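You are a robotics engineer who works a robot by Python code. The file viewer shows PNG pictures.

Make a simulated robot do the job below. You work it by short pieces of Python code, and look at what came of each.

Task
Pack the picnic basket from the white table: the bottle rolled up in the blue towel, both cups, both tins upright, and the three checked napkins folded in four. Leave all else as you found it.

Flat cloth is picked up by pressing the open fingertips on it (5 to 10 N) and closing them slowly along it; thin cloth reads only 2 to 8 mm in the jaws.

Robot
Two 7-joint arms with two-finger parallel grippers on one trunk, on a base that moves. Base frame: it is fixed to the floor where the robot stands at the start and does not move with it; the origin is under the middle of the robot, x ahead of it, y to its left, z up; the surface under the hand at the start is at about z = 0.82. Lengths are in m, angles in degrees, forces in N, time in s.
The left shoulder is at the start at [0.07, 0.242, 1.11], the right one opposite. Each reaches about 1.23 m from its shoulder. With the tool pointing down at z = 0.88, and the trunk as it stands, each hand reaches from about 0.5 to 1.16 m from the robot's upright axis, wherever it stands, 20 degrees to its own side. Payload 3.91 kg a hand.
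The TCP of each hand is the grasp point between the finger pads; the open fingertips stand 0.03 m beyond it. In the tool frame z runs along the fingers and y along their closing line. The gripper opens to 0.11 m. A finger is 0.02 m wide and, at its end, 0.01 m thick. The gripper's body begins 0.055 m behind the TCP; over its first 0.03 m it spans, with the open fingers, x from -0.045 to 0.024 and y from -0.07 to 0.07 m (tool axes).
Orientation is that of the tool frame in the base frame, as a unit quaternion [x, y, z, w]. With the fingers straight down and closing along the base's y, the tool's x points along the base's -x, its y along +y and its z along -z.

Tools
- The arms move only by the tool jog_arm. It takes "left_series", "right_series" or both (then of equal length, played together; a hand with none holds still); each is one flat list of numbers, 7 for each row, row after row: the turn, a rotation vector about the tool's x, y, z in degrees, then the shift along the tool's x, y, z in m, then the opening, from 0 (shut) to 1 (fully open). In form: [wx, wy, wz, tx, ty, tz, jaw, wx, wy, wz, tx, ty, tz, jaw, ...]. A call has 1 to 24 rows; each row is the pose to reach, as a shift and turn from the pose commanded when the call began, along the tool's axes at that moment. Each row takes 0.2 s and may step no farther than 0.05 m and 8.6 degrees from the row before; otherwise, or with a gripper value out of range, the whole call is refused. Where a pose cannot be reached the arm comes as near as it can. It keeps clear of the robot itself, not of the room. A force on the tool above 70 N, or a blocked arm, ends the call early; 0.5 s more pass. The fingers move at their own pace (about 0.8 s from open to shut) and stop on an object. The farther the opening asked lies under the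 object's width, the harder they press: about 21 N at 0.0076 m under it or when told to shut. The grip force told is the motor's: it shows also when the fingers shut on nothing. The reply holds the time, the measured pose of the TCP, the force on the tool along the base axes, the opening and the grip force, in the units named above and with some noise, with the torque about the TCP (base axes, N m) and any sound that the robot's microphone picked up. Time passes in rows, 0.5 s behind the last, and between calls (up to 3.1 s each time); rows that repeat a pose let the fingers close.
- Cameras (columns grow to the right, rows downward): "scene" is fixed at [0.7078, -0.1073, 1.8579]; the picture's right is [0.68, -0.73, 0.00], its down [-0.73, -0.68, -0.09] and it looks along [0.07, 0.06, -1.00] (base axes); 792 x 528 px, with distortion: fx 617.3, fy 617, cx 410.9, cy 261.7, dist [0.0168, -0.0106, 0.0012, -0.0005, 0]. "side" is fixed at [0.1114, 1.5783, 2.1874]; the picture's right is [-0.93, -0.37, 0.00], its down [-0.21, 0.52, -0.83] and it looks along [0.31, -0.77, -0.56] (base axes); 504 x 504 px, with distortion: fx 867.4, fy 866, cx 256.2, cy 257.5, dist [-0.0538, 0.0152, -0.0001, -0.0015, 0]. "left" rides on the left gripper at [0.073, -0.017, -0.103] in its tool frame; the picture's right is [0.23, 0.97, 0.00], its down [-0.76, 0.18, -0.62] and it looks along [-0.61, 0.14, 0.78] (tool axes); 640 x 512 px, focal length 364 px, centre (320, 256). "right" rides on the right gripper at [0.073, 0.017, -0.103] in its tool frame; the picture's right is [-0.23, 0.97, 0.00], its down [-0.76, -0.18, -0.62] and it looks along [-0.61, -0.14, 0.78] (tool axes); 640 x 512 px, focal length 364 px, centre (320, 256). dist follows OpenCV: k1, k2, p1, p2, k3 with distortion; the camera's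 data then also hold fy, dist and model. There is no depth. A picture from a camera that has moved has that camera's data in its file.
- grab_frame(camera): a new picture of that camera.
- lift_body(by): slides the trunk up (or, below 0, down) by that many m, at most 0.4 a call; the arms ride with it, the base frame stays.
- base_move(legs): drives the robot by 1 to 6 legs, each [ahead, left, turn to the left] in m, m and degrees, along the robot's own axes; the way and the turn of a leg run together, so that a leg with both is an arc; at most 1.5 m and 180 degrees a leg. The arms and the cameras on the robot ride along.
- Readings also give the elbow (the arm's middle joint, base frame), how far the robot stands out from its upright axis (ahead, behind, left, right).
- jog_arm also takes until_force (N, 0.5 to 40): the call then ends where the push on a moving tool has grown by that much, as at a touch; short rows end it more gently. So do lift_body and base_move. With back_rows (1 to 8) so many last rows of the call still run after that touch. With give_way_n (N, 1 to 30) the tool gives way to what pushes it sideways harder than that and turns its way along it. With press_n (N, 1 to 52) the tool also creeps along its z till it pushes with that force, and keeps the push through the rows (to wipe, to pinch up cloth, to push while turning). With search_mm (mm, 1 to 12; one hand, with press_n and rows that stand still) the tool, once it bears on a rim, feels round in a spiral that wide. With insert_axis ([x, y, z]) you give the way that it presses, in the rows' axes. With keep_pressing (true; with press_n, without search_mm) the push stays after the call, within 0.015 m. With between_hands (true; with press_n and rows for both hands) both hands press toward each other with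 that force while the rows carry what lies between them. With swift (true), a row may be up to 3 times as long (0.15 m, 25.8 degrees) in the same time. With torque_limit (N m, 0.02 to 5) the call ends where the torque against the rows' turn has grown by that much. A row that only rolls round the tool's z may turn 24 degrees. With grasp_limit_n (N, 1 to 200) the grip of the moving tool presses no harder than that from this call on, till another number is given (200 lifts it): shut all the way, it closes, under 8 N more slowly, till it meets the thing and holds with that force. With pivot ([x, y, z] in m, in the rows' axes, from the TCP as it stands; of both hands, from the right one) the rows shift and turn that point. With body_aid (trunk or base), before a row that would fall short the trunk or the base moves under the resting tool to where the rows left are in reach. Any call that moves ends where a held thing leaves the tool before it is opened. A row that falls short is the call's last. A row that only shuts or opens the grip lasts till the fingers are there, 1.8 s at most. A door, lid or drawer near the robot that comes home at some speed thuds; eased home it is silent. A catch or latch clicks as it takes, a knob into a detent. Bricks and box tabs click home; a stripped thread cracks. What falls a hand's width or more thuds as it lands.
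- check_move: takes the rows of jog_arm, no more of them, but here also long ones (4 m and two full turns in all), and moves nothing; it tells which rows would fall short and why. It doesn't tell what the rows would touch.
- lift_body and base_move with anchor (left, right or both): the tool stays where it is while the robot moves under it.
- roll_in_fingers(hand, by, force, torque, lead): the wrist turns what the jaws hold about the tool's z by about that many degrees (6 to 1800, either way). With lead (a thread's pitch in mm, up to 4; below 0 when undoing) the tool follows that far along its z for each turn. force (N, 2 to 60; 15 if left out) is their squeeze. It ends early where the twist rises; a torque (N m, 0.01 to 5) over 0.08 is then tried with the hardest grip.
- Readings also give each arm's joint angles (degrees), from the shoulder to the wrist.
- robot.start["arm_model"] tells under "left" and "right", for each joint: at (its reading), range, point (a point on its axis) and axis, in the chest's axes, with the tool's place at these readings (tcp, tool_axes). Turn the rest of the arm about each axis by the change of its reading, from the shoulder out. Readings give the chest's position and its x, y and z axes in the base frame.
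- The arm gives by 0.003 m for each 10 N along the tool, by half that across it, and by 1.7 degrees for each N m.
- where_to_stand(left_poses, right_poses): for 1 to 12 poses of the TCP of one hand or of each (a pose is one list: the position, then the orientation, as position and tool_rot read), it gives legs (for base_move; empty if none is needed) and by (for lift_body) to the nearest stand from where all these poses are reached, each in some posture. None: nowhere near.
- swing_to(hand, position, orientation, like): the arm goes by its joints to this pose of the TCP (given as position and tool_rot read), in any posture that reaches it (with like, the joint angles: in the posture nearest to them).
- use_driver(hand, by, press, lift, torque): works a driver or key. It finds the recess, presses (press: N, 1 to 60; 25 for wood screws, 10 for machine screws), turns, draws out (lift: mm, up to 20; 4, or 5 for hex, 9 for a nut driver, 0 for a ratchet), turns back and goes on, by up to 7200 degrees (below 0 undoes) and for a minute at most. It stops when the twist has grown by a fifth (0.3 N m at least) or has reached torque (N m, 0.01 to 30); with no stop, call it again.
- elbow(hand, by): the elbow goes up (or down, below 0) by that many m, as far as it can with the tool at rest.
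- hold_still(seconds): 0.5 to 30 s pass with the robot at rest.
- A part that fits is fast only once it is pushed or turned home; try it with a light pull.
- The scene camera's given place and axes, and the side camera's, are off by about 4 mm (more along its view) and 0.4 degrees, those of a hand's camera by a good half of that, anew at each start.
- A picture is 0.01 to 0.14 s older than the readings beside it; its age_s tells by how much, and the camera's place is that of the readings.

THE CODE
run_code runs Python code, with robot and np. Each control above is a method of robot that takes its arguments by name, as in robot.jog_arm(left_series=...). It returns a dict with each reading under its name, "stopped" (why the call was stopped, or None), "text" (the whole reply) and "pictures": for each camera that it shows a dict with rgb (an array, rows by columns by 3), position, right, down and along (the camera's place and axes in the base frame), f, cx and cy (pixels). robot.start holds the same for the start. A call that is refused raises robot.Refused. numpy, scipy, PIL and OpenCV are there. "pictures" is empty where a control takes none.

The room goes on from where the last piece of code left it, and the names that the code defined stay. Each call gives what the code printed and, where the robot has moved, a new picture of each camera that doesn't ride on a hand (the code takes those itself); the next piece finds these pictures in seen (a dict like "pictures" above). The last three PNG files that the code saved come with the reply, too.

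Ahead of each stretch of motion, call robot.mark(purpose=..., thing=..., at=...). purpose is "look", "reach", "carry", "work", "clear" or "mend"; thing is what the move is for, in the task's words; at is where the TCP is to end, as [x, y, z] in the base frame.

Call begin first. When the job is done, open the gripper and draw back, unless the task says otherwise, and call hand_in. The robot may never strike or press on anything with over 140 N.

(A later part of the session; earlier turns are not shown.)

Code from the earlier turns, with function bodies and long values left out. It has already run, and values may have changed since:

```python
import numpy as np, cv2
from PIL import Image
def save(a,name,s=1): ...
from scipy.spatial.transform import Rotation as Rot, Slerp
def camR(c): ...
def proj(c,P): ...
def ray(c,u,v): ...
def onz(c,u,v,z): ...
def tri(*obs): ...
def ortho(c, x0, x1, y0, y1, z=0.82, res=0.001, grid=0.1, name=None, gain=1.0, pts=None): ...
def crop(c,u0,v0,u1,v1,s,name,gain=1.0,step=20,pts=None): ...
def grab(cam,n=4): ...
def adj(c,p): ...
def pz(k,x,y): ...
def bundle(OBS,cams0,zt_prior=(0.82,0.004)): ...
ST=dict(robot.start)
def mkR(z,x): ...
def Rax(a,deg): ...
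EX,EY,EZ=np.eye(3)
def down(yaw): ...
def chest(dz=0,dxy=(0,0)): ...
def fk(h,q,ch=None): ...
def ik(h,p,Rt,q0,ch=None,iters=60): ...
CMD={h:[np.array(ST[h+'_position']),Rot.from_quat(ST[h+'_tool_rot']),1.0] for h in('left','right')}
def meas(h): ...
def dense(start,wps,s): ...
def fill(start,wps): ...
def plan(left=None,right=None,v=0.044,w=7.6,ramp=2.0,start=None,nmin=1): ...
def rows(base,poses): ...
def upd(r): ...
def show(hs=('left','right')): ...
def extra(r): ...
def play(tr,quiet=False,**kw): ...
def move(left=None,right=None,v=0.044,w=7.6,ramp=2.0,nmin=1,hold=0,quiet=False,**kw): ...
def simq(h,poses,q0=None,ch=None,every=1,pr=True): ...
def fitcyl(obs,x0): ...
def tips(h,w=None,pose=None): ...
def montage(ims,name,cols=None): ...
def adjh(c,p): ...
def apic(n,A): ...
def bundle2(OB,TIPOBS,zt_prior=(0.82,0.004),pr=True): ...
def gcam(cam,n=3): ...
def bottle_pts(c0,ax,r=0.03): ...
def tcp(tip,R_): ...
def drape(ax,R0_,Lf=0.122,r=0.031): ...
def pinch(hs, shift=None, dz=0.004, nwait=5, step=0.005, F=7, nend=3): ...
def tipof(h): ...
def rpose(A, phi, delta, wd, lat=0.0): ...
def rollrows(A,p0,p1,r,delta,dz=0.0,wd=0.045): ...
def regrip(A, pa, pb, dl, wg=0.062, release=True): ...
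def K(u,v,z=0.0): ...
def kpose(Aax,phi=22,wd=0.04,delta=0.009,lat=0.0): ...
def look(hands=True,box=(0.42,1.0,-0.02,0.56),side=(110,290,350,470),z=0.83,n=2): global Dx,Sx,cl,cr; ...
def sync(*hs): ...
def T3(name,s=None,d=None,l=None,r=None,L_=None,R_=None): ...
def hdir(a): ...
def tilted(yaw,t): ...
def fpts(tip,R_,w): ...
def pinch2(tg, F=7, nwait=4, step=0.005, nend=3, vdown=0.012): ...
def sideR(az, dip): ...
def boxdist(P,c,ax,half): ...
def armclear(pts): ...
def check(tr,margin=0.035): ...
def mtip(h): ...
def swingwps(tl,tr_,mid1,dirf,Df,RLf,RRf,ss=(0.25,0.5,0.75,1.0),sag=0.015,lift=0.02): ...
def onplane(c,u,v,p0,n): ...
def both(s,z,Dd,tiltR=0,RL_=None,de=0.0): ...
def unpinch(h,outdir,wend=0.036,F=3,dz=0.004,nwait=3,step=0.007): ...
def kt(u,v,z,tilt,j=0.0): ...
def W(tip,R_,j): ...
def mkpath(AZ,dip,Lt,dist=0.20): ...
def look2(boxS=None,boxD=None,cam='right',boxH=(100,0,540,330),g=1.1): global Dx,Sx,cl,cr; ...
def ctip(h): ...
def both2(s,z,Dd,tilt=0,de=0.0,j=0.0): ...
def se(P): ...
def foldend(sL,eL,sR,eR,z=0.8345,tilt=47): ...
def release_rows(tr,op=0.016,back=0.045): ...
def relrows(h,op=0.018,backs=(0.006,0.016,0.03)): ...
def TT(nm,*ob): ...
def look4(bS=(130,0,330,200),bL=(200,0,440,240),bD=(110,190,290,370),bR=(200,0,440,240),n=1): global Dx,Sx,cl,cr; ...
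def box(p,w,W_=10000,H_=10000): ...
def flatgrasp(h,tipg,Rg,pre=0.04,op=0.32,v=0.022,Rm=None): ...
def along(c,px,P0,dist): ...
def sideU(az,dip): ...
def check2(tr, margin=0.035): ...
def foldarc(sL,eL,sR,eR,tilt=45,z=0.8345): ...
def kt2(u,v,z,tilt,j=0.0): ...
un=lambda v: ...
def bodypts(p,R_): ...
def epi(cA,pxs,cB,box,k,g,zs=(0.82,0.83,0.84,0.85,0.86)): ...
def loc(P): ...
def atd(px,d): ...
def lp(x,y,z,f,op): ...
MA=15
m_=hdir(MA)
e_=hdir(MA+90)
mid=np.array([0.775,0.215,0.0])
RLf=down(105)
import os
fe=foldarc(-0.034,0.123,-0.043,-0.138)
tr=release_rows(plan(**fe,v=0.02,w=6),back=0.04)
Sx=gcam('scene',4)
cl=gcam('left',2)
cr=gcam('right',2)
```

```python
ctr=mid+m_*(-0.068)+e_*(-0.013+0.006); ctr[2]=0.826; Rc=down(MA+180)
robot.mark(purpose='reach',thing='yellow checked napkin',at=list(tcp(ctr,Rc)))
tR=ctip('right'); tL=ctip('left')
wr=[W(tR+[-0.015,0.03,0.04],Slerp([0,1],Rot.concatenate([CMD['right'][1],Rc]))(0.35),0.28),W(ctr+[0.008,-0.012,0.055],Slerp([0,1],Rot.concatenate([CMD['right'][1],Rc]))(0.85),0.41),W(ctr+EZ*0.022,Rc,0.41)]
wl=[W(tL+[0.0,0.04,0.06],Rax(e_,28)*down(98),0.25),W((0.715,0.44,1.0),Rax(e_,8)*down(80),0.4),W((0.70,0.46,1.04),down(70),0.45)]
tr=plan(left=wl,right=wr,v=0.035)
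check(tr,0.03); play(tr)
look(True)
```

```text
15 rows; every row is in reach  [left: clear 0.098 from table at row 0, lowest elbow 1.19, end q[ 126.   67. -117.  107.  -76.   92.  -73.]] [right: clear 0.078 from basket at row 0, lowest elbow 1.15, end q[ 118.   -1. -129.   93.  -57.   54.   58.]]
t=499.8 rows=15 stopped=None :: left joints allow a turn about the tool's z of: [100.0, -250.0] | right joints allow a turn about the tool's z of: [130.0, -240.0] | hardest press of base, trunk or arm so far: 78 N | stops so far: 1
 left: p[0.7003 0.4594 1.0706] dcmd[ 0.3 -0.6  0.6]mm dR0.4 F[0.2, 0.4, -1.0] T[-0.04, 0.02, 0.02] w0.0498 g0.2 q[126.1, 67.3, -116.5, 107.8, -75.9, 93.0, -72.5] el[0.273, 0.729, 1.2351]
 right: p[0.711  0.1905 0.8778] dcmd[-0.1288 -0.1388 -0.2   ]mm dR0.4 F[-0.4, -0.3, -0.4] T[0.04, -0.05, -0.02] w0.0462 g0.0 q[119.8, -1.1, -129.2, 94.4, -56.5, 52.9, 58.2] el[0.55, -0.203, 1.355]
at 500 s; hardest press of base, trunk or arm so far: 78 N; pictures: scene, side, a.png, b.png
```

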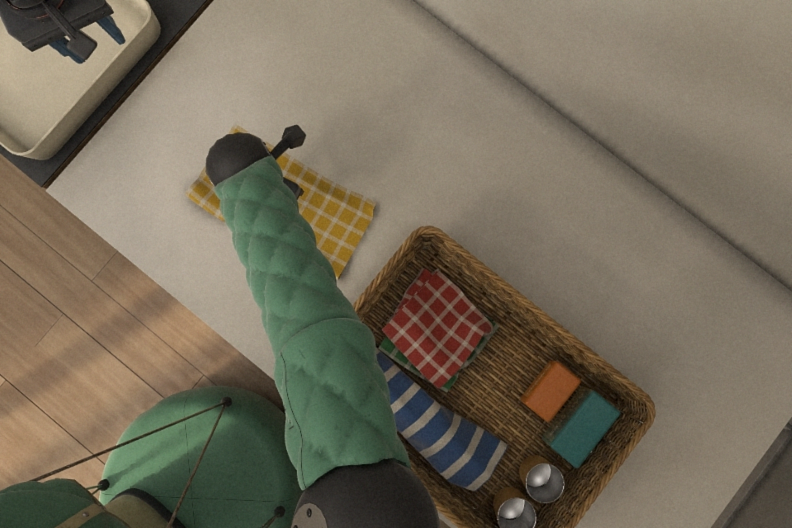

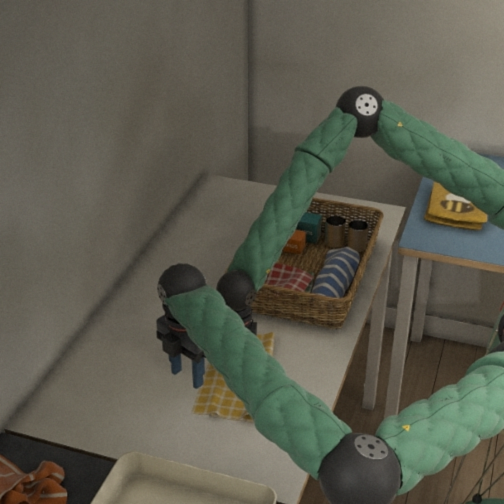

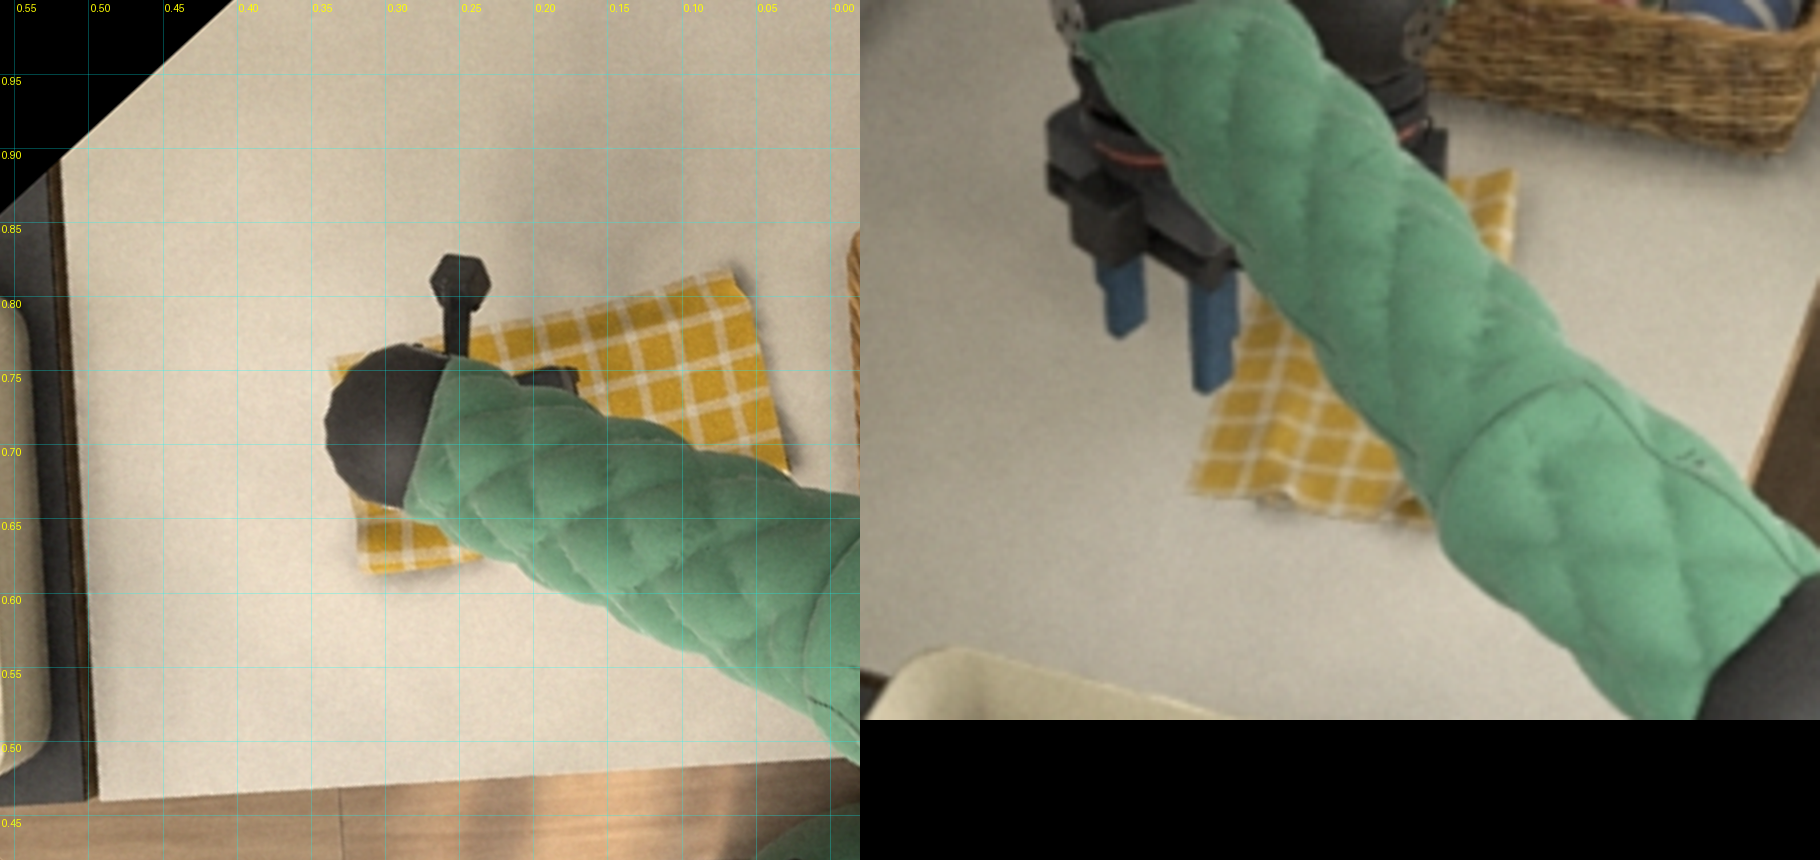

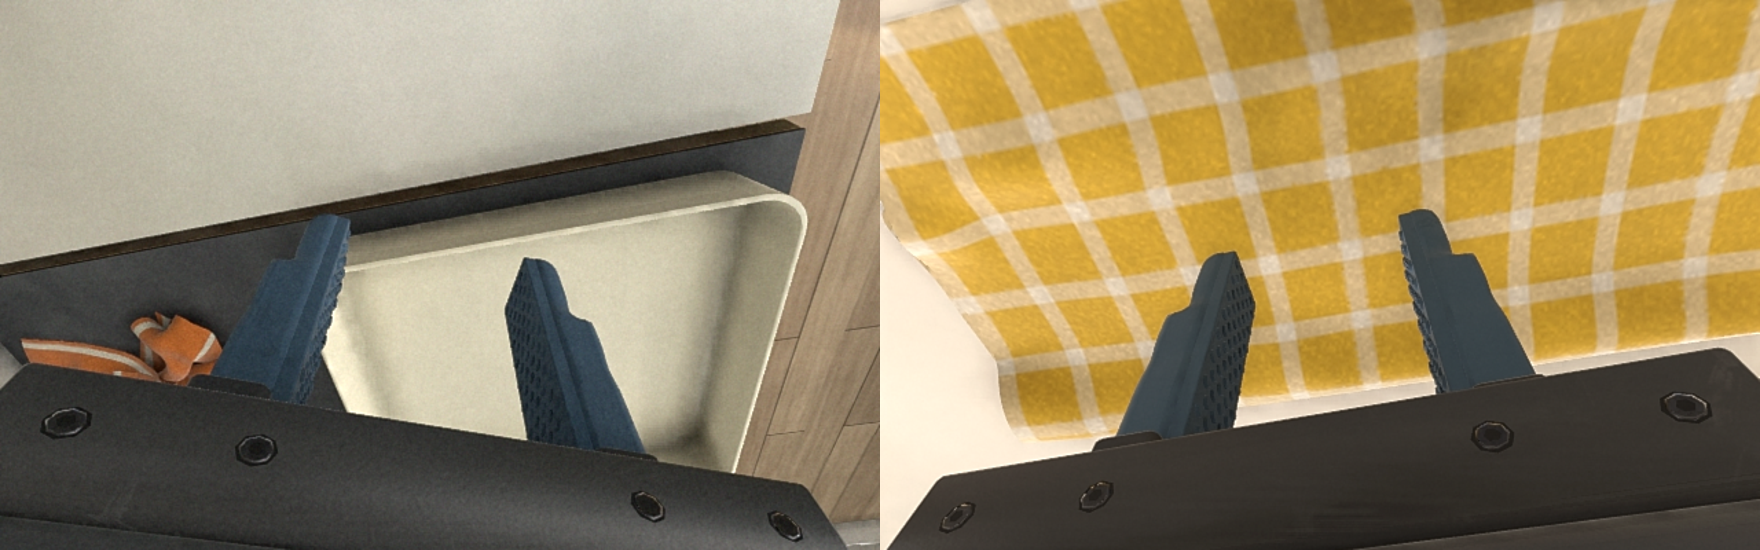

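```python
r=pinch2({'right':(ctr,np.zeros(3))},F=8,vdown=0.02,nwait=5)
CMD['right'][1]=Rc; CMD['right'][2]=0.0
x,y,_=ctip('right')
robot.mark(purpose='carry',thing='yellow checked napkin',at=list(kt2(0.04,0.046,0.036,30)[0]))
tr=plan(right=[W((x,y,0.89),Rc,0)],v=0.022); check(tr,0.03); play(tr)
look(True)
```

```text
t=510.2 rows=15 stopped=None :: right joints allow a turn about the tool's z of: [130.0, -240.0] | hardest press of base, trunk or arm so far: 78 N | stops so far: 1
 right: p[0.7118 0.1908 0.8515] dcmd[0. 0. 0.]mm dR0.0 F[0.1, 0.2, 8.4] T[0.01, -0.03, -0.01] w0.0029 g3.9 q[117.9, -1.9, -130.3, 93.8, -57.8, 51.7, 58.8] el[0.558, -0.196, 1.339]
6 rows; every row is in reach  [right: clear 0.114 from table at row 0, lowest elbow 1.33, end q[ 121.    0. -127.   93.  -54.   57.   56.]]
t=511.8 rows=6 stopped=None :: right joints allow a turn about the tool's z of: [130.0, -240.0] | hardest press of base, trunk or arm so far: 78 N | stops so far: 1
 right: p[0.7108 0.191  0.9174] dcmd[-1.   0.2 -2.6]mm dR0.4 F[-0.3, -0.1, -0.8] T[0.0, -0.04, -0.02] w0.0022 g2.1 q[121.6, 0.2, -126.9, 94.4, -55.3, 56.2, 57.5] el[0.542, -0.215, 1.372]
at 512 s; hardest press of base, trunk or arm so far: 78 N; pictures: scene, side, a.png, b.png
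```

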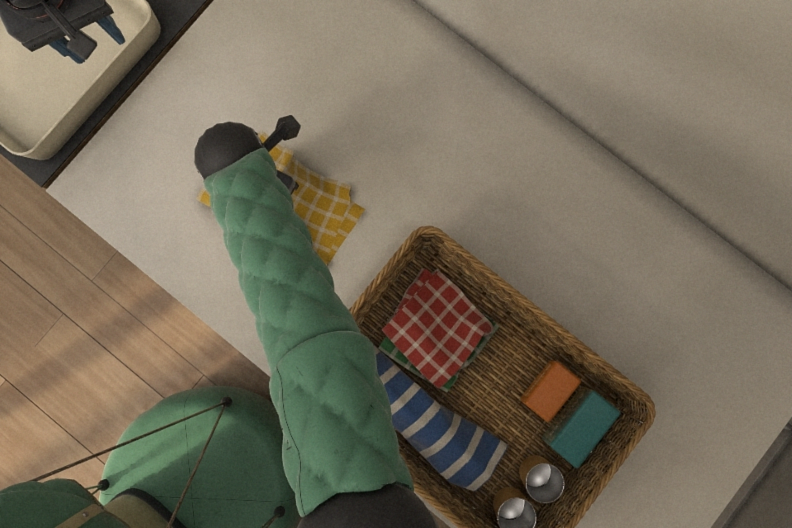

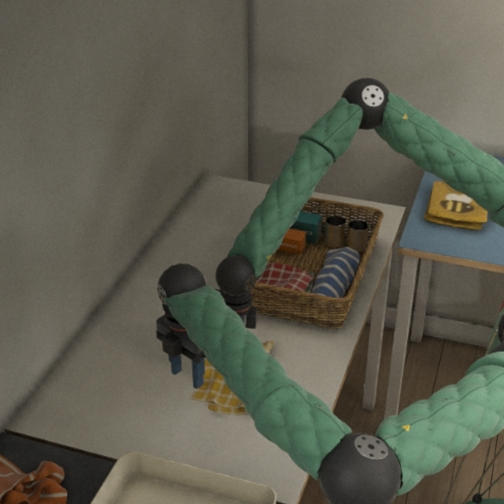

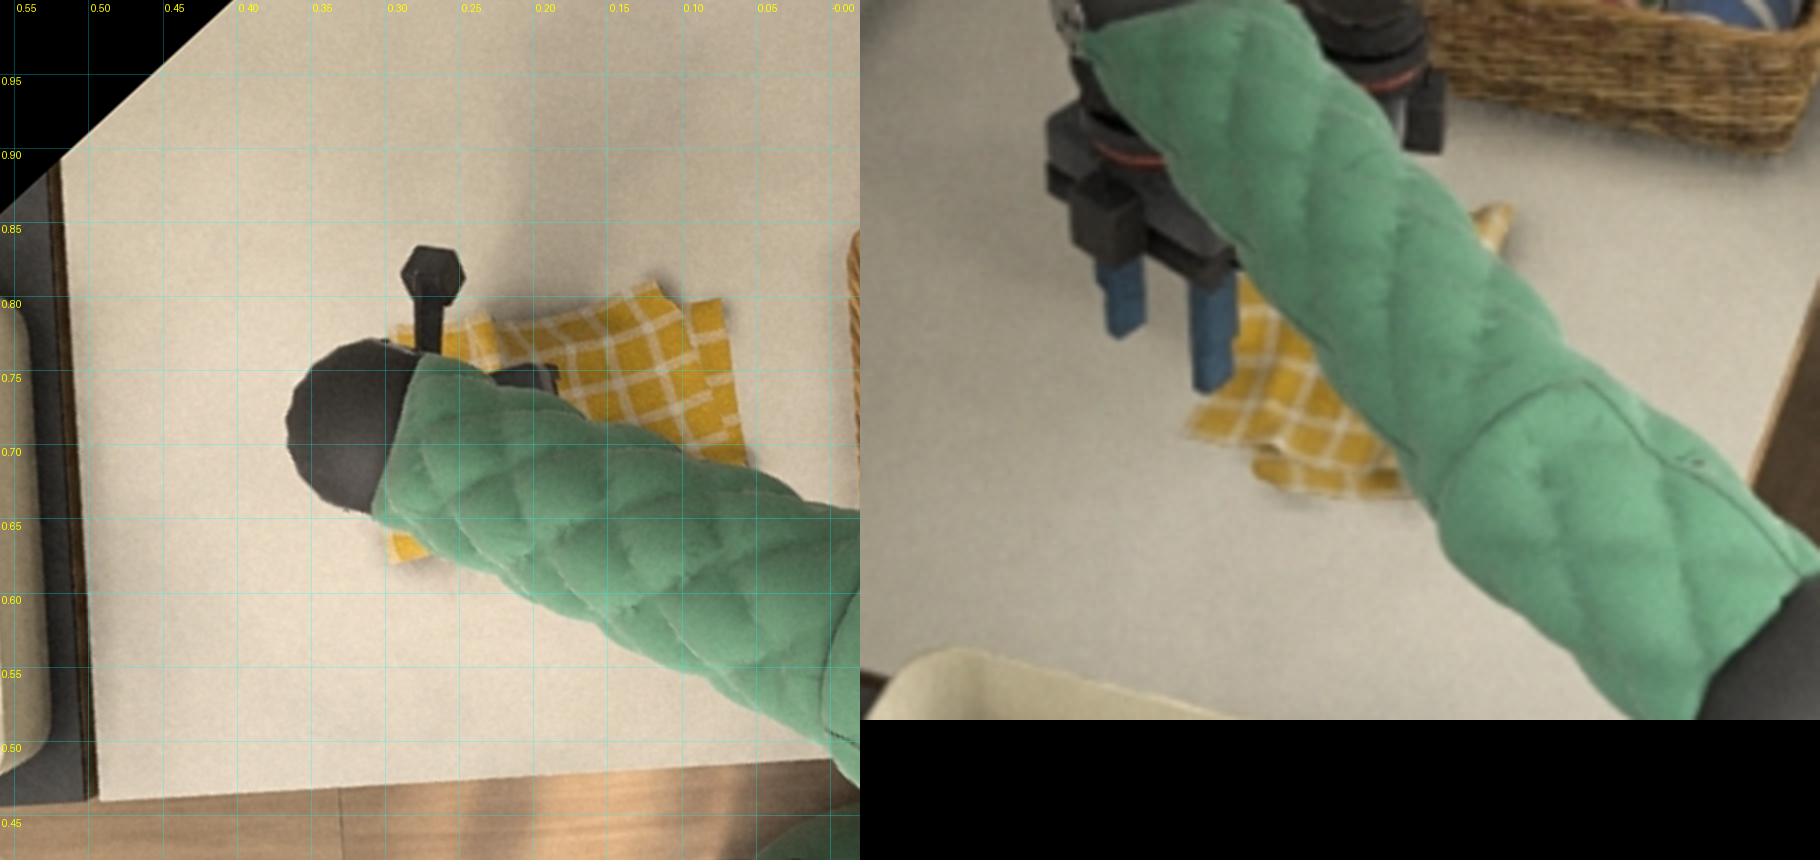

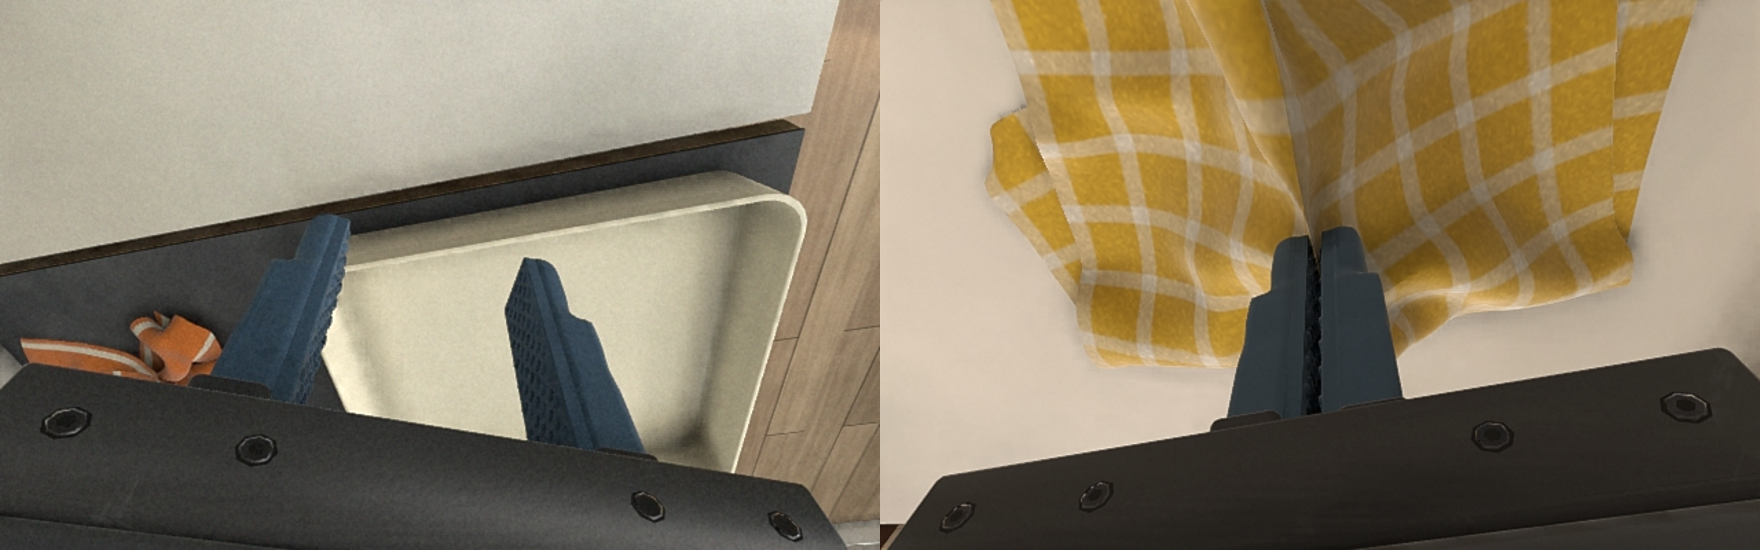

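```python
Sx=gcam('scene',4); Dx=gcam('side',4); cr=gcam('right',3)
Image.fromarray(np.clip(cr['rgb'][:330]*1.05,0,255).astype(np.uint8)).resize((1920,990),Image.BICUBIC).save('a.png')
montage([crop(Sx,190,115,380,280,5,None,1.4,step=10),crop(Dx,185,345,265,425,11,None,1.6,step=5)],'b.png')
```

```text
at 512 s; hardest press of base, trunk or arm so far: 78 N; pictures: a.png, b.png
```

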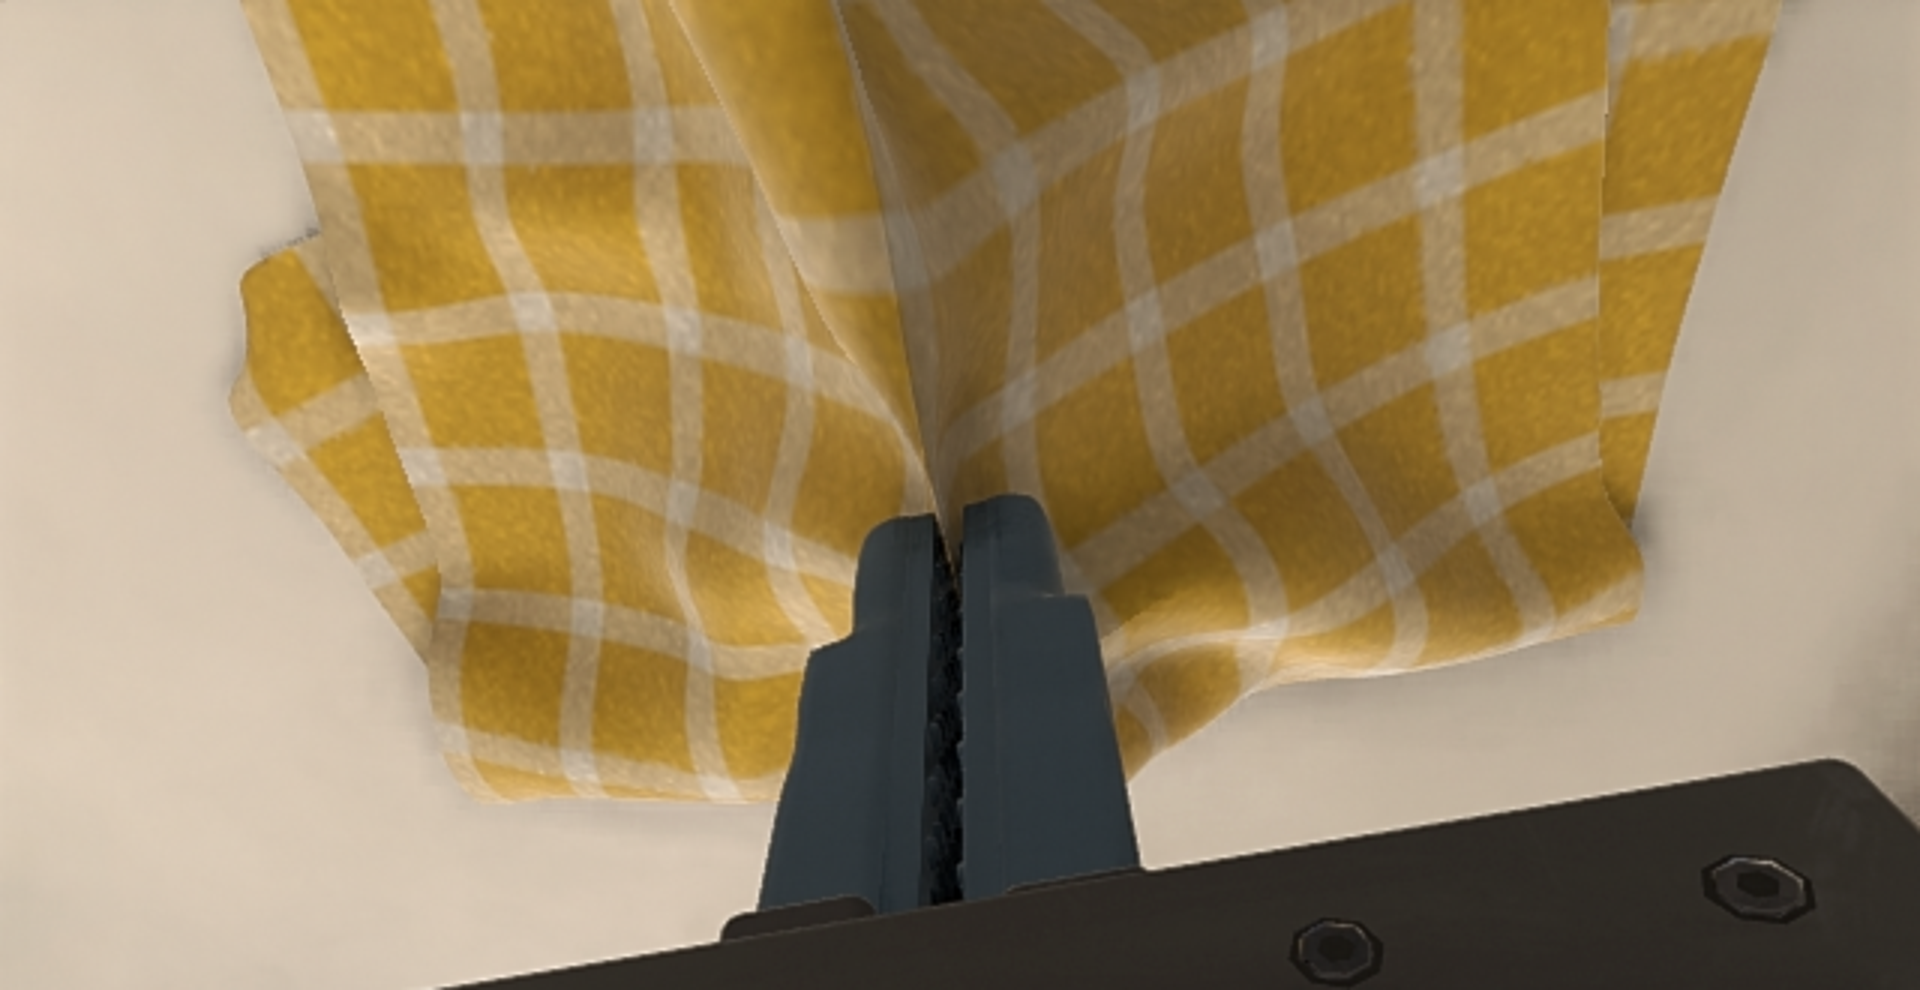

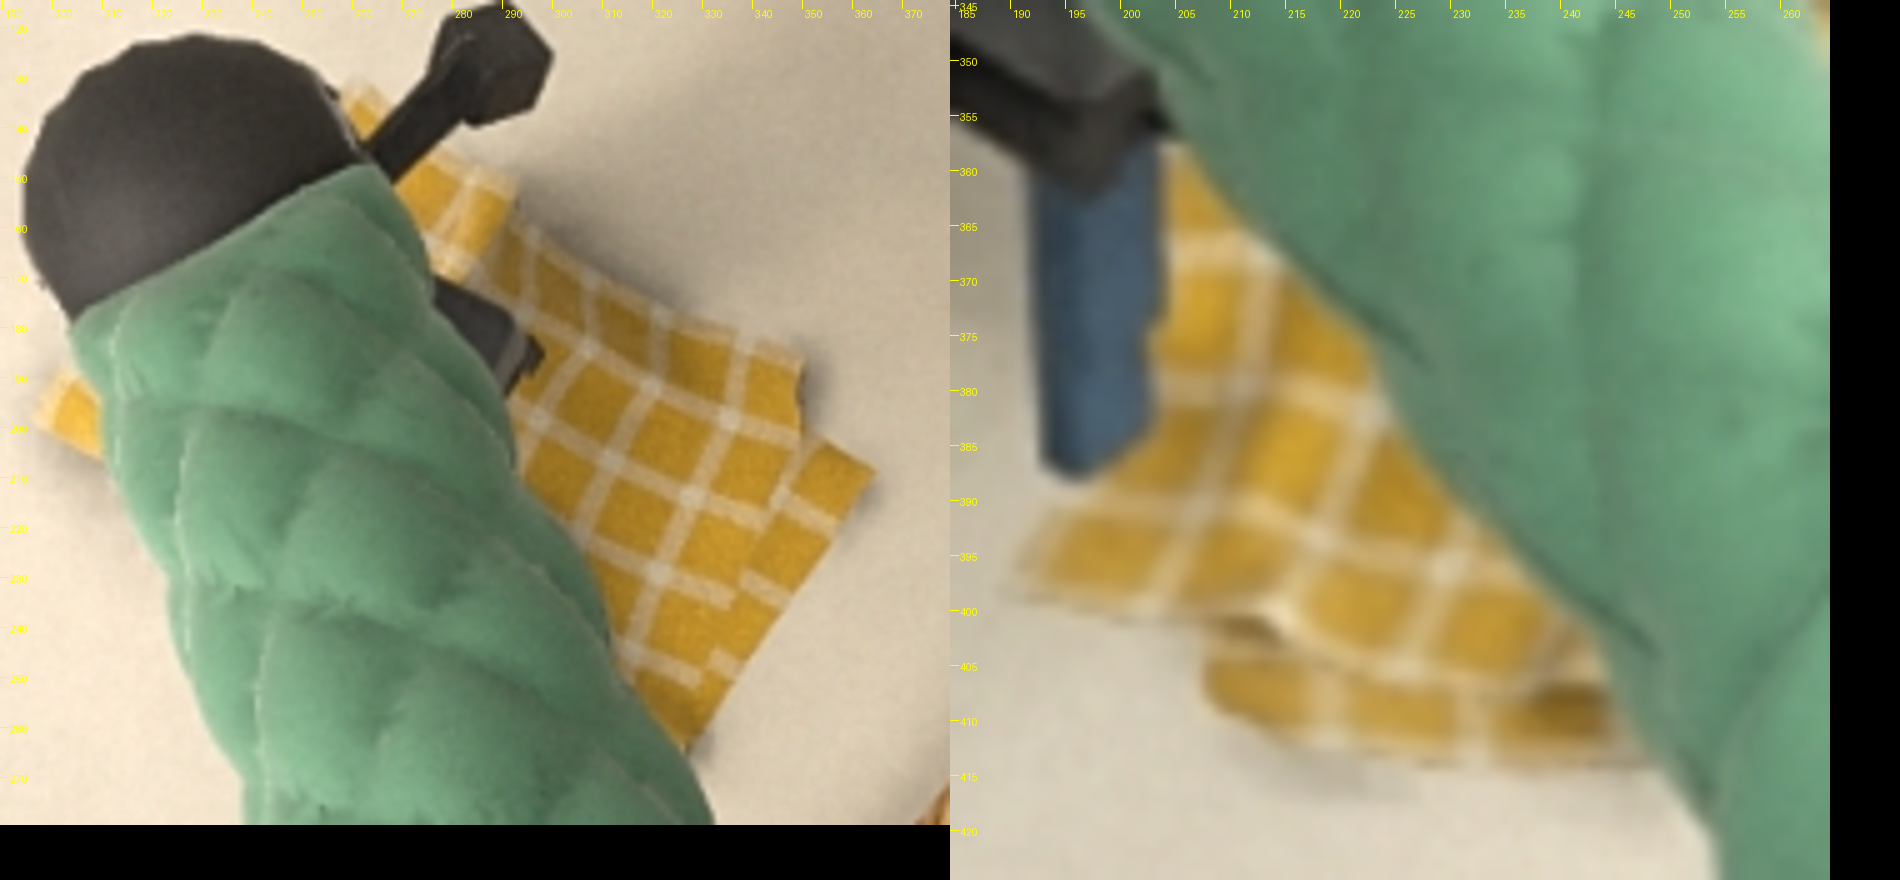

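```python
for nm,c_,px,z in (('top far L (s)',Sx,(261,129),0.823),('top far L (side)',Dx,(189,398.5),0.823),('top far R',Sx,(350.5,184),0.828),('low far R',Sx,(364.5,208.5),0.8225),('low R fold side',Sx,(328,264),0.8225),
   ('low L far edge',cr,(105,78),0.823),('low L tuck',cr,(77,137),0.829),('low L side',cr,(135,212),0.823),('fold L',cr,(160,267),0.83),('fold R',cr,(546,205),0.832),
   ('top L side a',cr,(83,0),0.823),('top L side b',cr,(141,178),0.826),('top R side a',cr,(536,0),0.826),('top R side b',cr,(533,145),0.826),('ridge far',Sx,(292,151),0.865)):
    print(nm,se(onz(c_,*px,z)))
print(se(mtip('right')))
```

```text
top far L (s) [0.0293 0.082  0.823 ]
top far L (side) [0.0287 0.0865 0.823 ]
top far R [ 0.0142 -0.1005  0.828 ]
low far R [-0.0115 -0.1405  0.8225]
low R fold side [-0.1239 -0.1301  0.8225]
low L far edge [-0.0167  0.0933  0.823 ]
low L tuck [-0.039   0.1215  0.829 ]
low L side [-0.0914  0.1203  0.823 ]
fold L [-0.1321  0.122   0.83  ]
fold R [-0.1367 -0.1296  0.832 ]
top L side a [0.0142 0.0843 0.823 ]
top L side b [-0.0695  0.1023  0.826 ]
top R side a [-0.0299 -0.1122  0.826 ]
top R side b [-0.099  -0.1199  0.826 ]
ridge far [0.013  0.0038 0.865 ]
[-0.0682 -0.0066  0.8874]
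at 512 s; hardest press of base, trunk or arm so far: 78 N; pictures: none, as the robot has not moved
```

```python
def P(s,e,z): return mid+m_*s+e_*e+EZ*z
sync('right')
x,y,z=ctip('right')
robot.mark(purpose='mend',thing='yellow checked napkin',at=list(P(0.007,0.075,0.853)))
r1=[list(W((x,y,zz),Rc,j)) for zz,j in ((0.882,0),(0.873,0),(0.866,0),(0.866,0.16),(0.868,0.2),(0.88,0.2))]
RLp=down(95); RRp=down(295)
t2=plan(right=[W(P(-0.062,-0.035,0.925),down(215),0.24),W(P(-0.03,-0.125,0.935),down(265),0.26),W(P(-0.008,-0.16,0.925),RRp,0.26)],
        left=[W(P(-0.0,0.22,1.0),down(76),0.4),W(P(0.005,0.13,0.92),down(88),0.32),W(P(0.007,0.075,0.855),RLp,0.28)],
        start={'right':r1[-1],'left':CMD['left']},v=0.03,ramp=1.5)
tr={'right':r1+t2['right'],'left':[list(CMD['left'])]*len(r1)+t2['left']}
check(tr,0.03); play(tr)
look(True)
```

```text
21 rows; every row is in reach  [right: clear 0.154 from table at row 2, lowest elbow 1.28, end q[ 111.   17. -115.   89.  -68.   72.  -51.]] [left: clear 0.143 from table at row 20, lowest elbow 1.22, end q[ 110.   49. -121.  105.  -81.   73.  -34.]]
t=516.7 rows=21 stopped=None :: left joints allow a turn about the tool's z of: [130.0, -210.0] | right joints allow a turn about the tool's z of: [240.0, -120.0] | hardest press of base, trunk or arm so far: 78 N | stops so far: 1
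 right: p[0.8093 0.0586 0.9542] dcmd[ 0.6164  0.2187 -0.8   ]mm dR0.6 F[-0.6, -0.2, -0.2] T[0.02, -0.07, -0.02] w0.0292 g0.1 q[112.0, 16.9, -115.2, 90.4, -68.7, 71.8, -49.9] el[0.565, -0.368, 1.29]
 left: p[0.7626 0.2894 0.8852] dcmd[0.2499 0.1438 0.2   ]mm dR0.5 F[-0.1, 0.3, -0.4] T[-0.03, 0.0, 0.01] w0.0318 g0.0 q[111.9, 49.8, -121.5, 106.3, -80.8, 72.7, -33.6] el[0.424, 0.635, 1.228]
at 517 s; hardest press of base, trunk or arm so far: 78 N; pictures: scene, side, a.png, b.png
```

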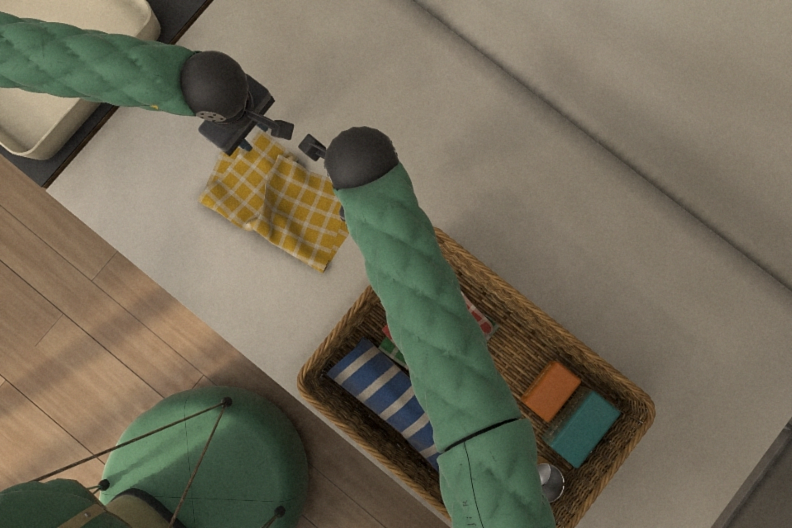

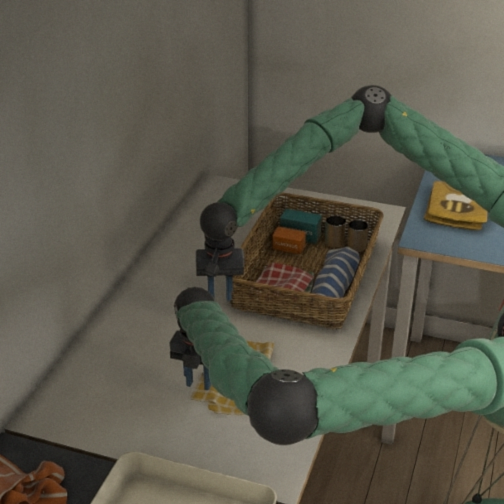

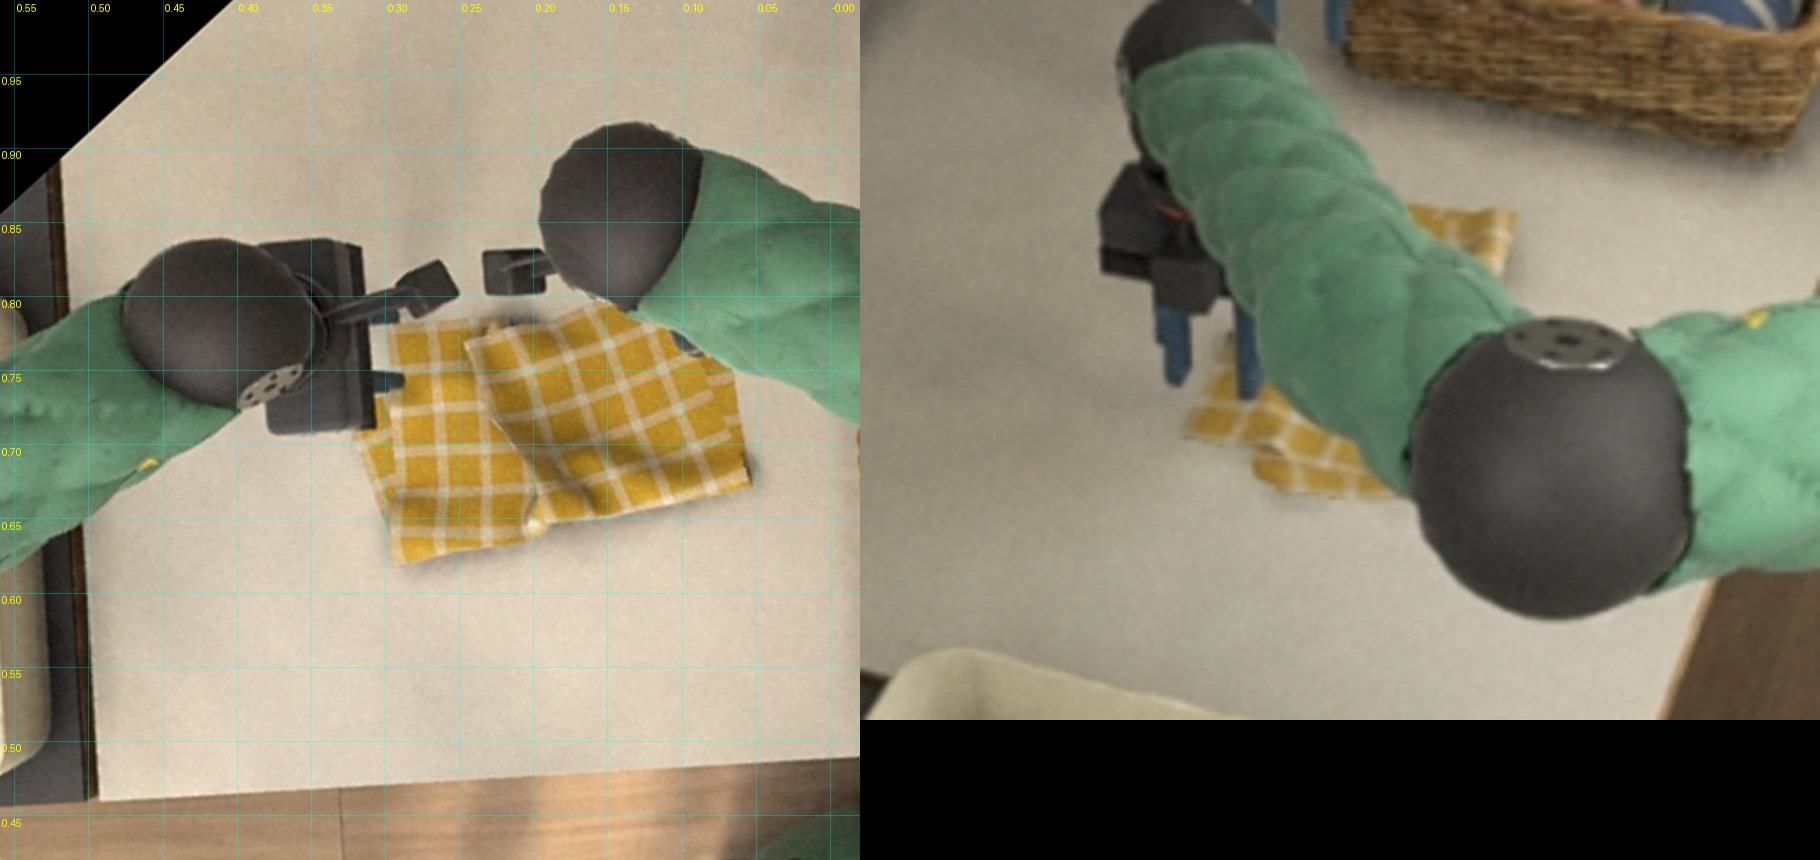

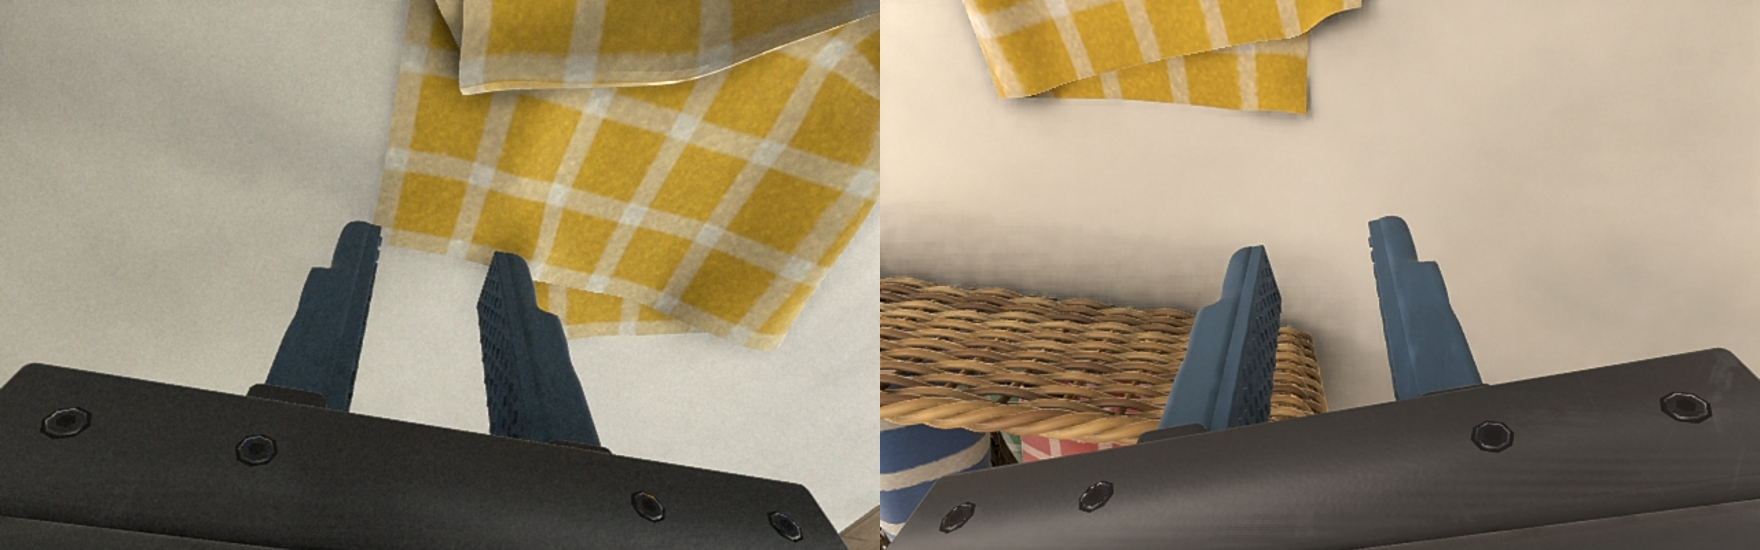

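```python
cl=gcam('left',2)
Rm_=meas('left')[1]; tipm=mtip('left')
crop(cl,250,90,400,230,6,None,1.5,step=10).save('a.png')
for nm,px in (('edge a',(277,150)),('edge b',(284,100)),('edge c',(296,5)),('side a',(285,180)),('side b',(331,189)),('side c',(430,212))):
    Q=onz(cl,*px,0.8215); print(nm,loc(Q))
for nm,px in (('outer pad front',(276,164)),('inner pad front',(361,184))):
    print(nm,loc(onz(cl,*px,tipm[2])))
```

```text
edge a [ 0.0004 -0.0189  0.0336]
edge b [ 0.0239 -0.0195  0.0335]
edge c [ 0.0592 -0.0208  0.0332]
side a [-0.0144 -0.0125  0.0338]
side b [-0.0141  0.0116  0.0339]
side c [-0.0155  0.0674  0.0341]
outer pad front [ 0.0092 -0.0176 -0.0001]
inner pad front [0.0083 0.0177 0.    ]
at 517 s; hardest press of base, trunk or arm so far: 78 N; pictures: a.png
```

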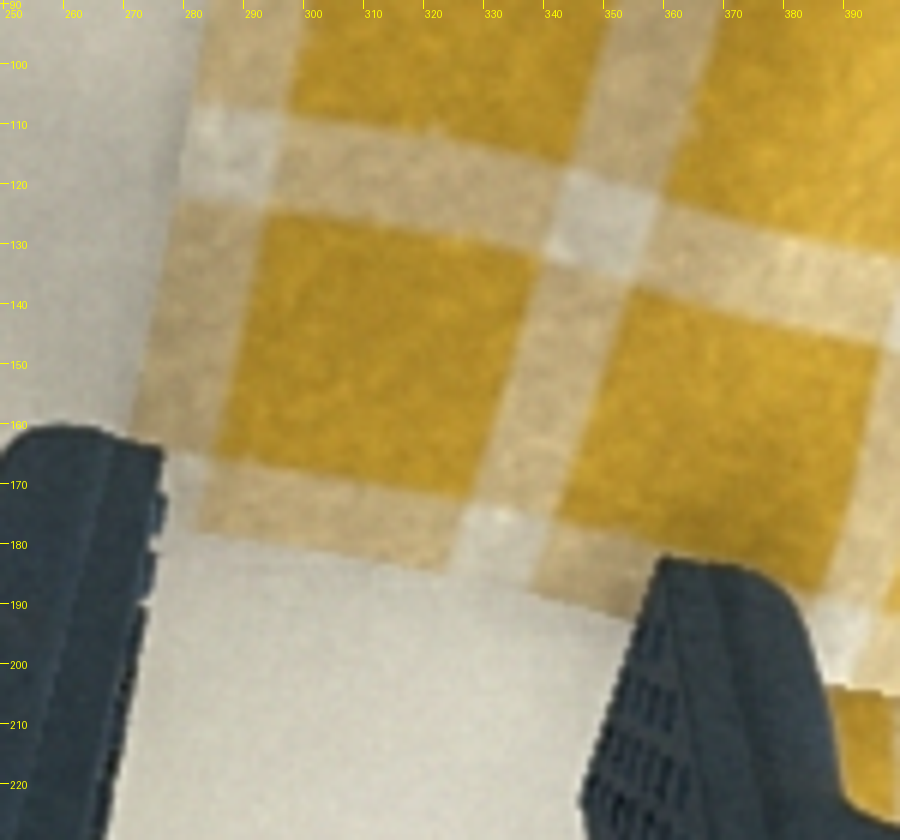

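```python
tg=ctip('left')+RLp.apply([0.0,0.002,0]); tg[2]=0.8225
robot.mark(purpose='mend',thing='yellow checked napkin',at=list(tcp(tg,RLp)))
r=pinch2({'left':(tg,RLp.apply([0,-0.008,0]))},F=7,vdown=0.02,nwait=4)
CMD['left'][1]=RLp; CMD['left'][2]=0.0
wL=ST['left_opening'] if 'left_opening' in ST else None
print([k for k in ST if 'left' in k])
```

```text
t=520.0 rows=11 stopped=None :: left joints allow a turn about the tool's z of: [130.0, -210.0] | hardest press of base, trunk or arm so far: 78 N | stops so far: 1
 left: p[0.7683 0.2902 0.8521] dcmd[0. 0. 0.]mm dR0.0 F[-1.3, 0.0, 6.6] T[-0.08, 0.13, 0.0] w0.002 g4.0 q[109.0, 49.2, -121.6, 105.1, -82.8, 70.9, -33.7] el[0.433, 0.631, 1.211]
['left_position', 'left_tool_rot', 'left_wrist_force', 'left_ft_torque', 'left_width', 'left_finger_force', 'left_joint angles', 'left_elbow', 'trunk travel left (down, up)', "left joints allow a turn about the tool's z of", 'left_mean force', 'stopped in row 9 (left hand)', 'stopped in row 4 (left hand)']
at 520 s; hardest press of base, trunk or arm so far: 78 N; pictures: scene, side
```

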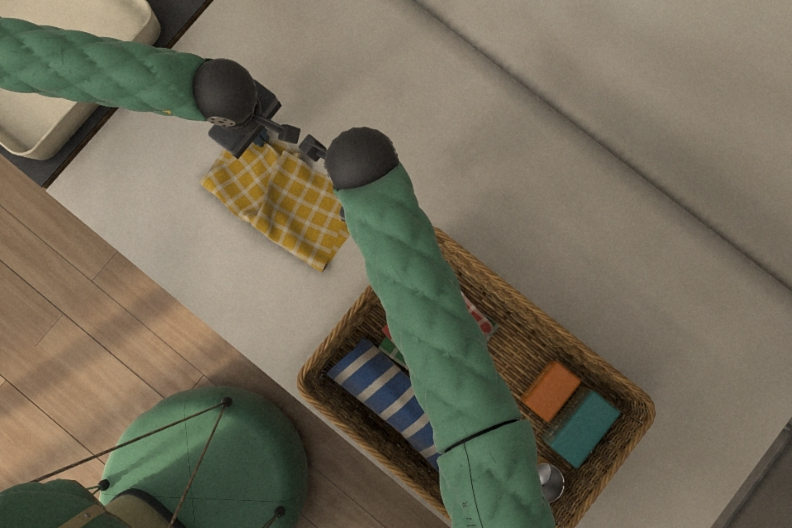

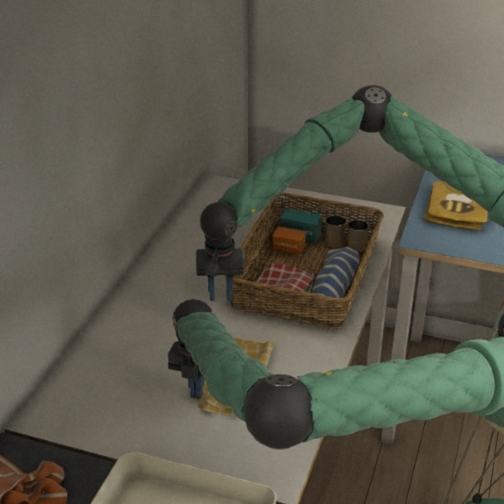

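```python
robot.mark(purpose='mend',thing='yellow checked napkin',at=list(P(-0.006,-0.091,0.853)))
s0,e0,_=se(ctip('left'))
tr=plan(left=[W(P(s0-0.002,e0+0.015,0.842),down(97),0),W(P(0.003,0.125,0.852),down(102),0),W(P(-0.003,0.148,0.853),RLf,0)],
        right=[W(P(-0.008,-0.152,0.915),RRp,0.26),W(P(-0.007,-0.115,0.885),RRp,0.26),W(P(-0.006,-0.092,0.862),RRp,0.26)],v=0.022)
check(tr,0.03); play(tr)
look(True)
```

```text
7 rows; every row is in reach  [left: clear 0.115 from table at row 0, lowest elbow 1.21, end q[ 113.   57. -123.  108.  -82.   74.  -28.]] [right: clear 0.140 from basket at row 6, lowest elbow 1.25, end q[ 107.   10. -116.   87.  -70.   69.  -46.]]
t=521.8 rows=7 stopped=None :: left joints allow a turn about the tool's z of: [140.0, -200.0] | right joints allow a turn about the tool's z of: [240.0, -120.0] | hardest press of base, trunk or arm so far: 78 N | stops so far: 1
 left: p[0.7338 0.3568 0.8801] dcmd[ 0.003  -0.3806 -2.9   ]mm dR0.3 F[0.2, 0.3, -0.8] T[-0.02, 0.03, 0.01] w0.002 g3.6 q[112.4, 57.7, -121.9, 109.4, -83.5, 74.1, -27.7] el[0.369, 0.683, 1.21]
 right: p[0.794 0.124 0.892] dcmd[ 0.9842 -0.5819  0.    ]mm dR0.5 F[-0.3, -0.3, 0.0] T[0.04, -0.04, -0.02] w0.0292 g0.1 q[108.1, 10.6, -116.4, 88.2, -70.7, 68.1, -45.5] el[0.586, -0.309, 1.26]
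at 522 s; hardest press of base, trunk or arm so far: 78 N; pictures: scene, side, a.png, b.png
```

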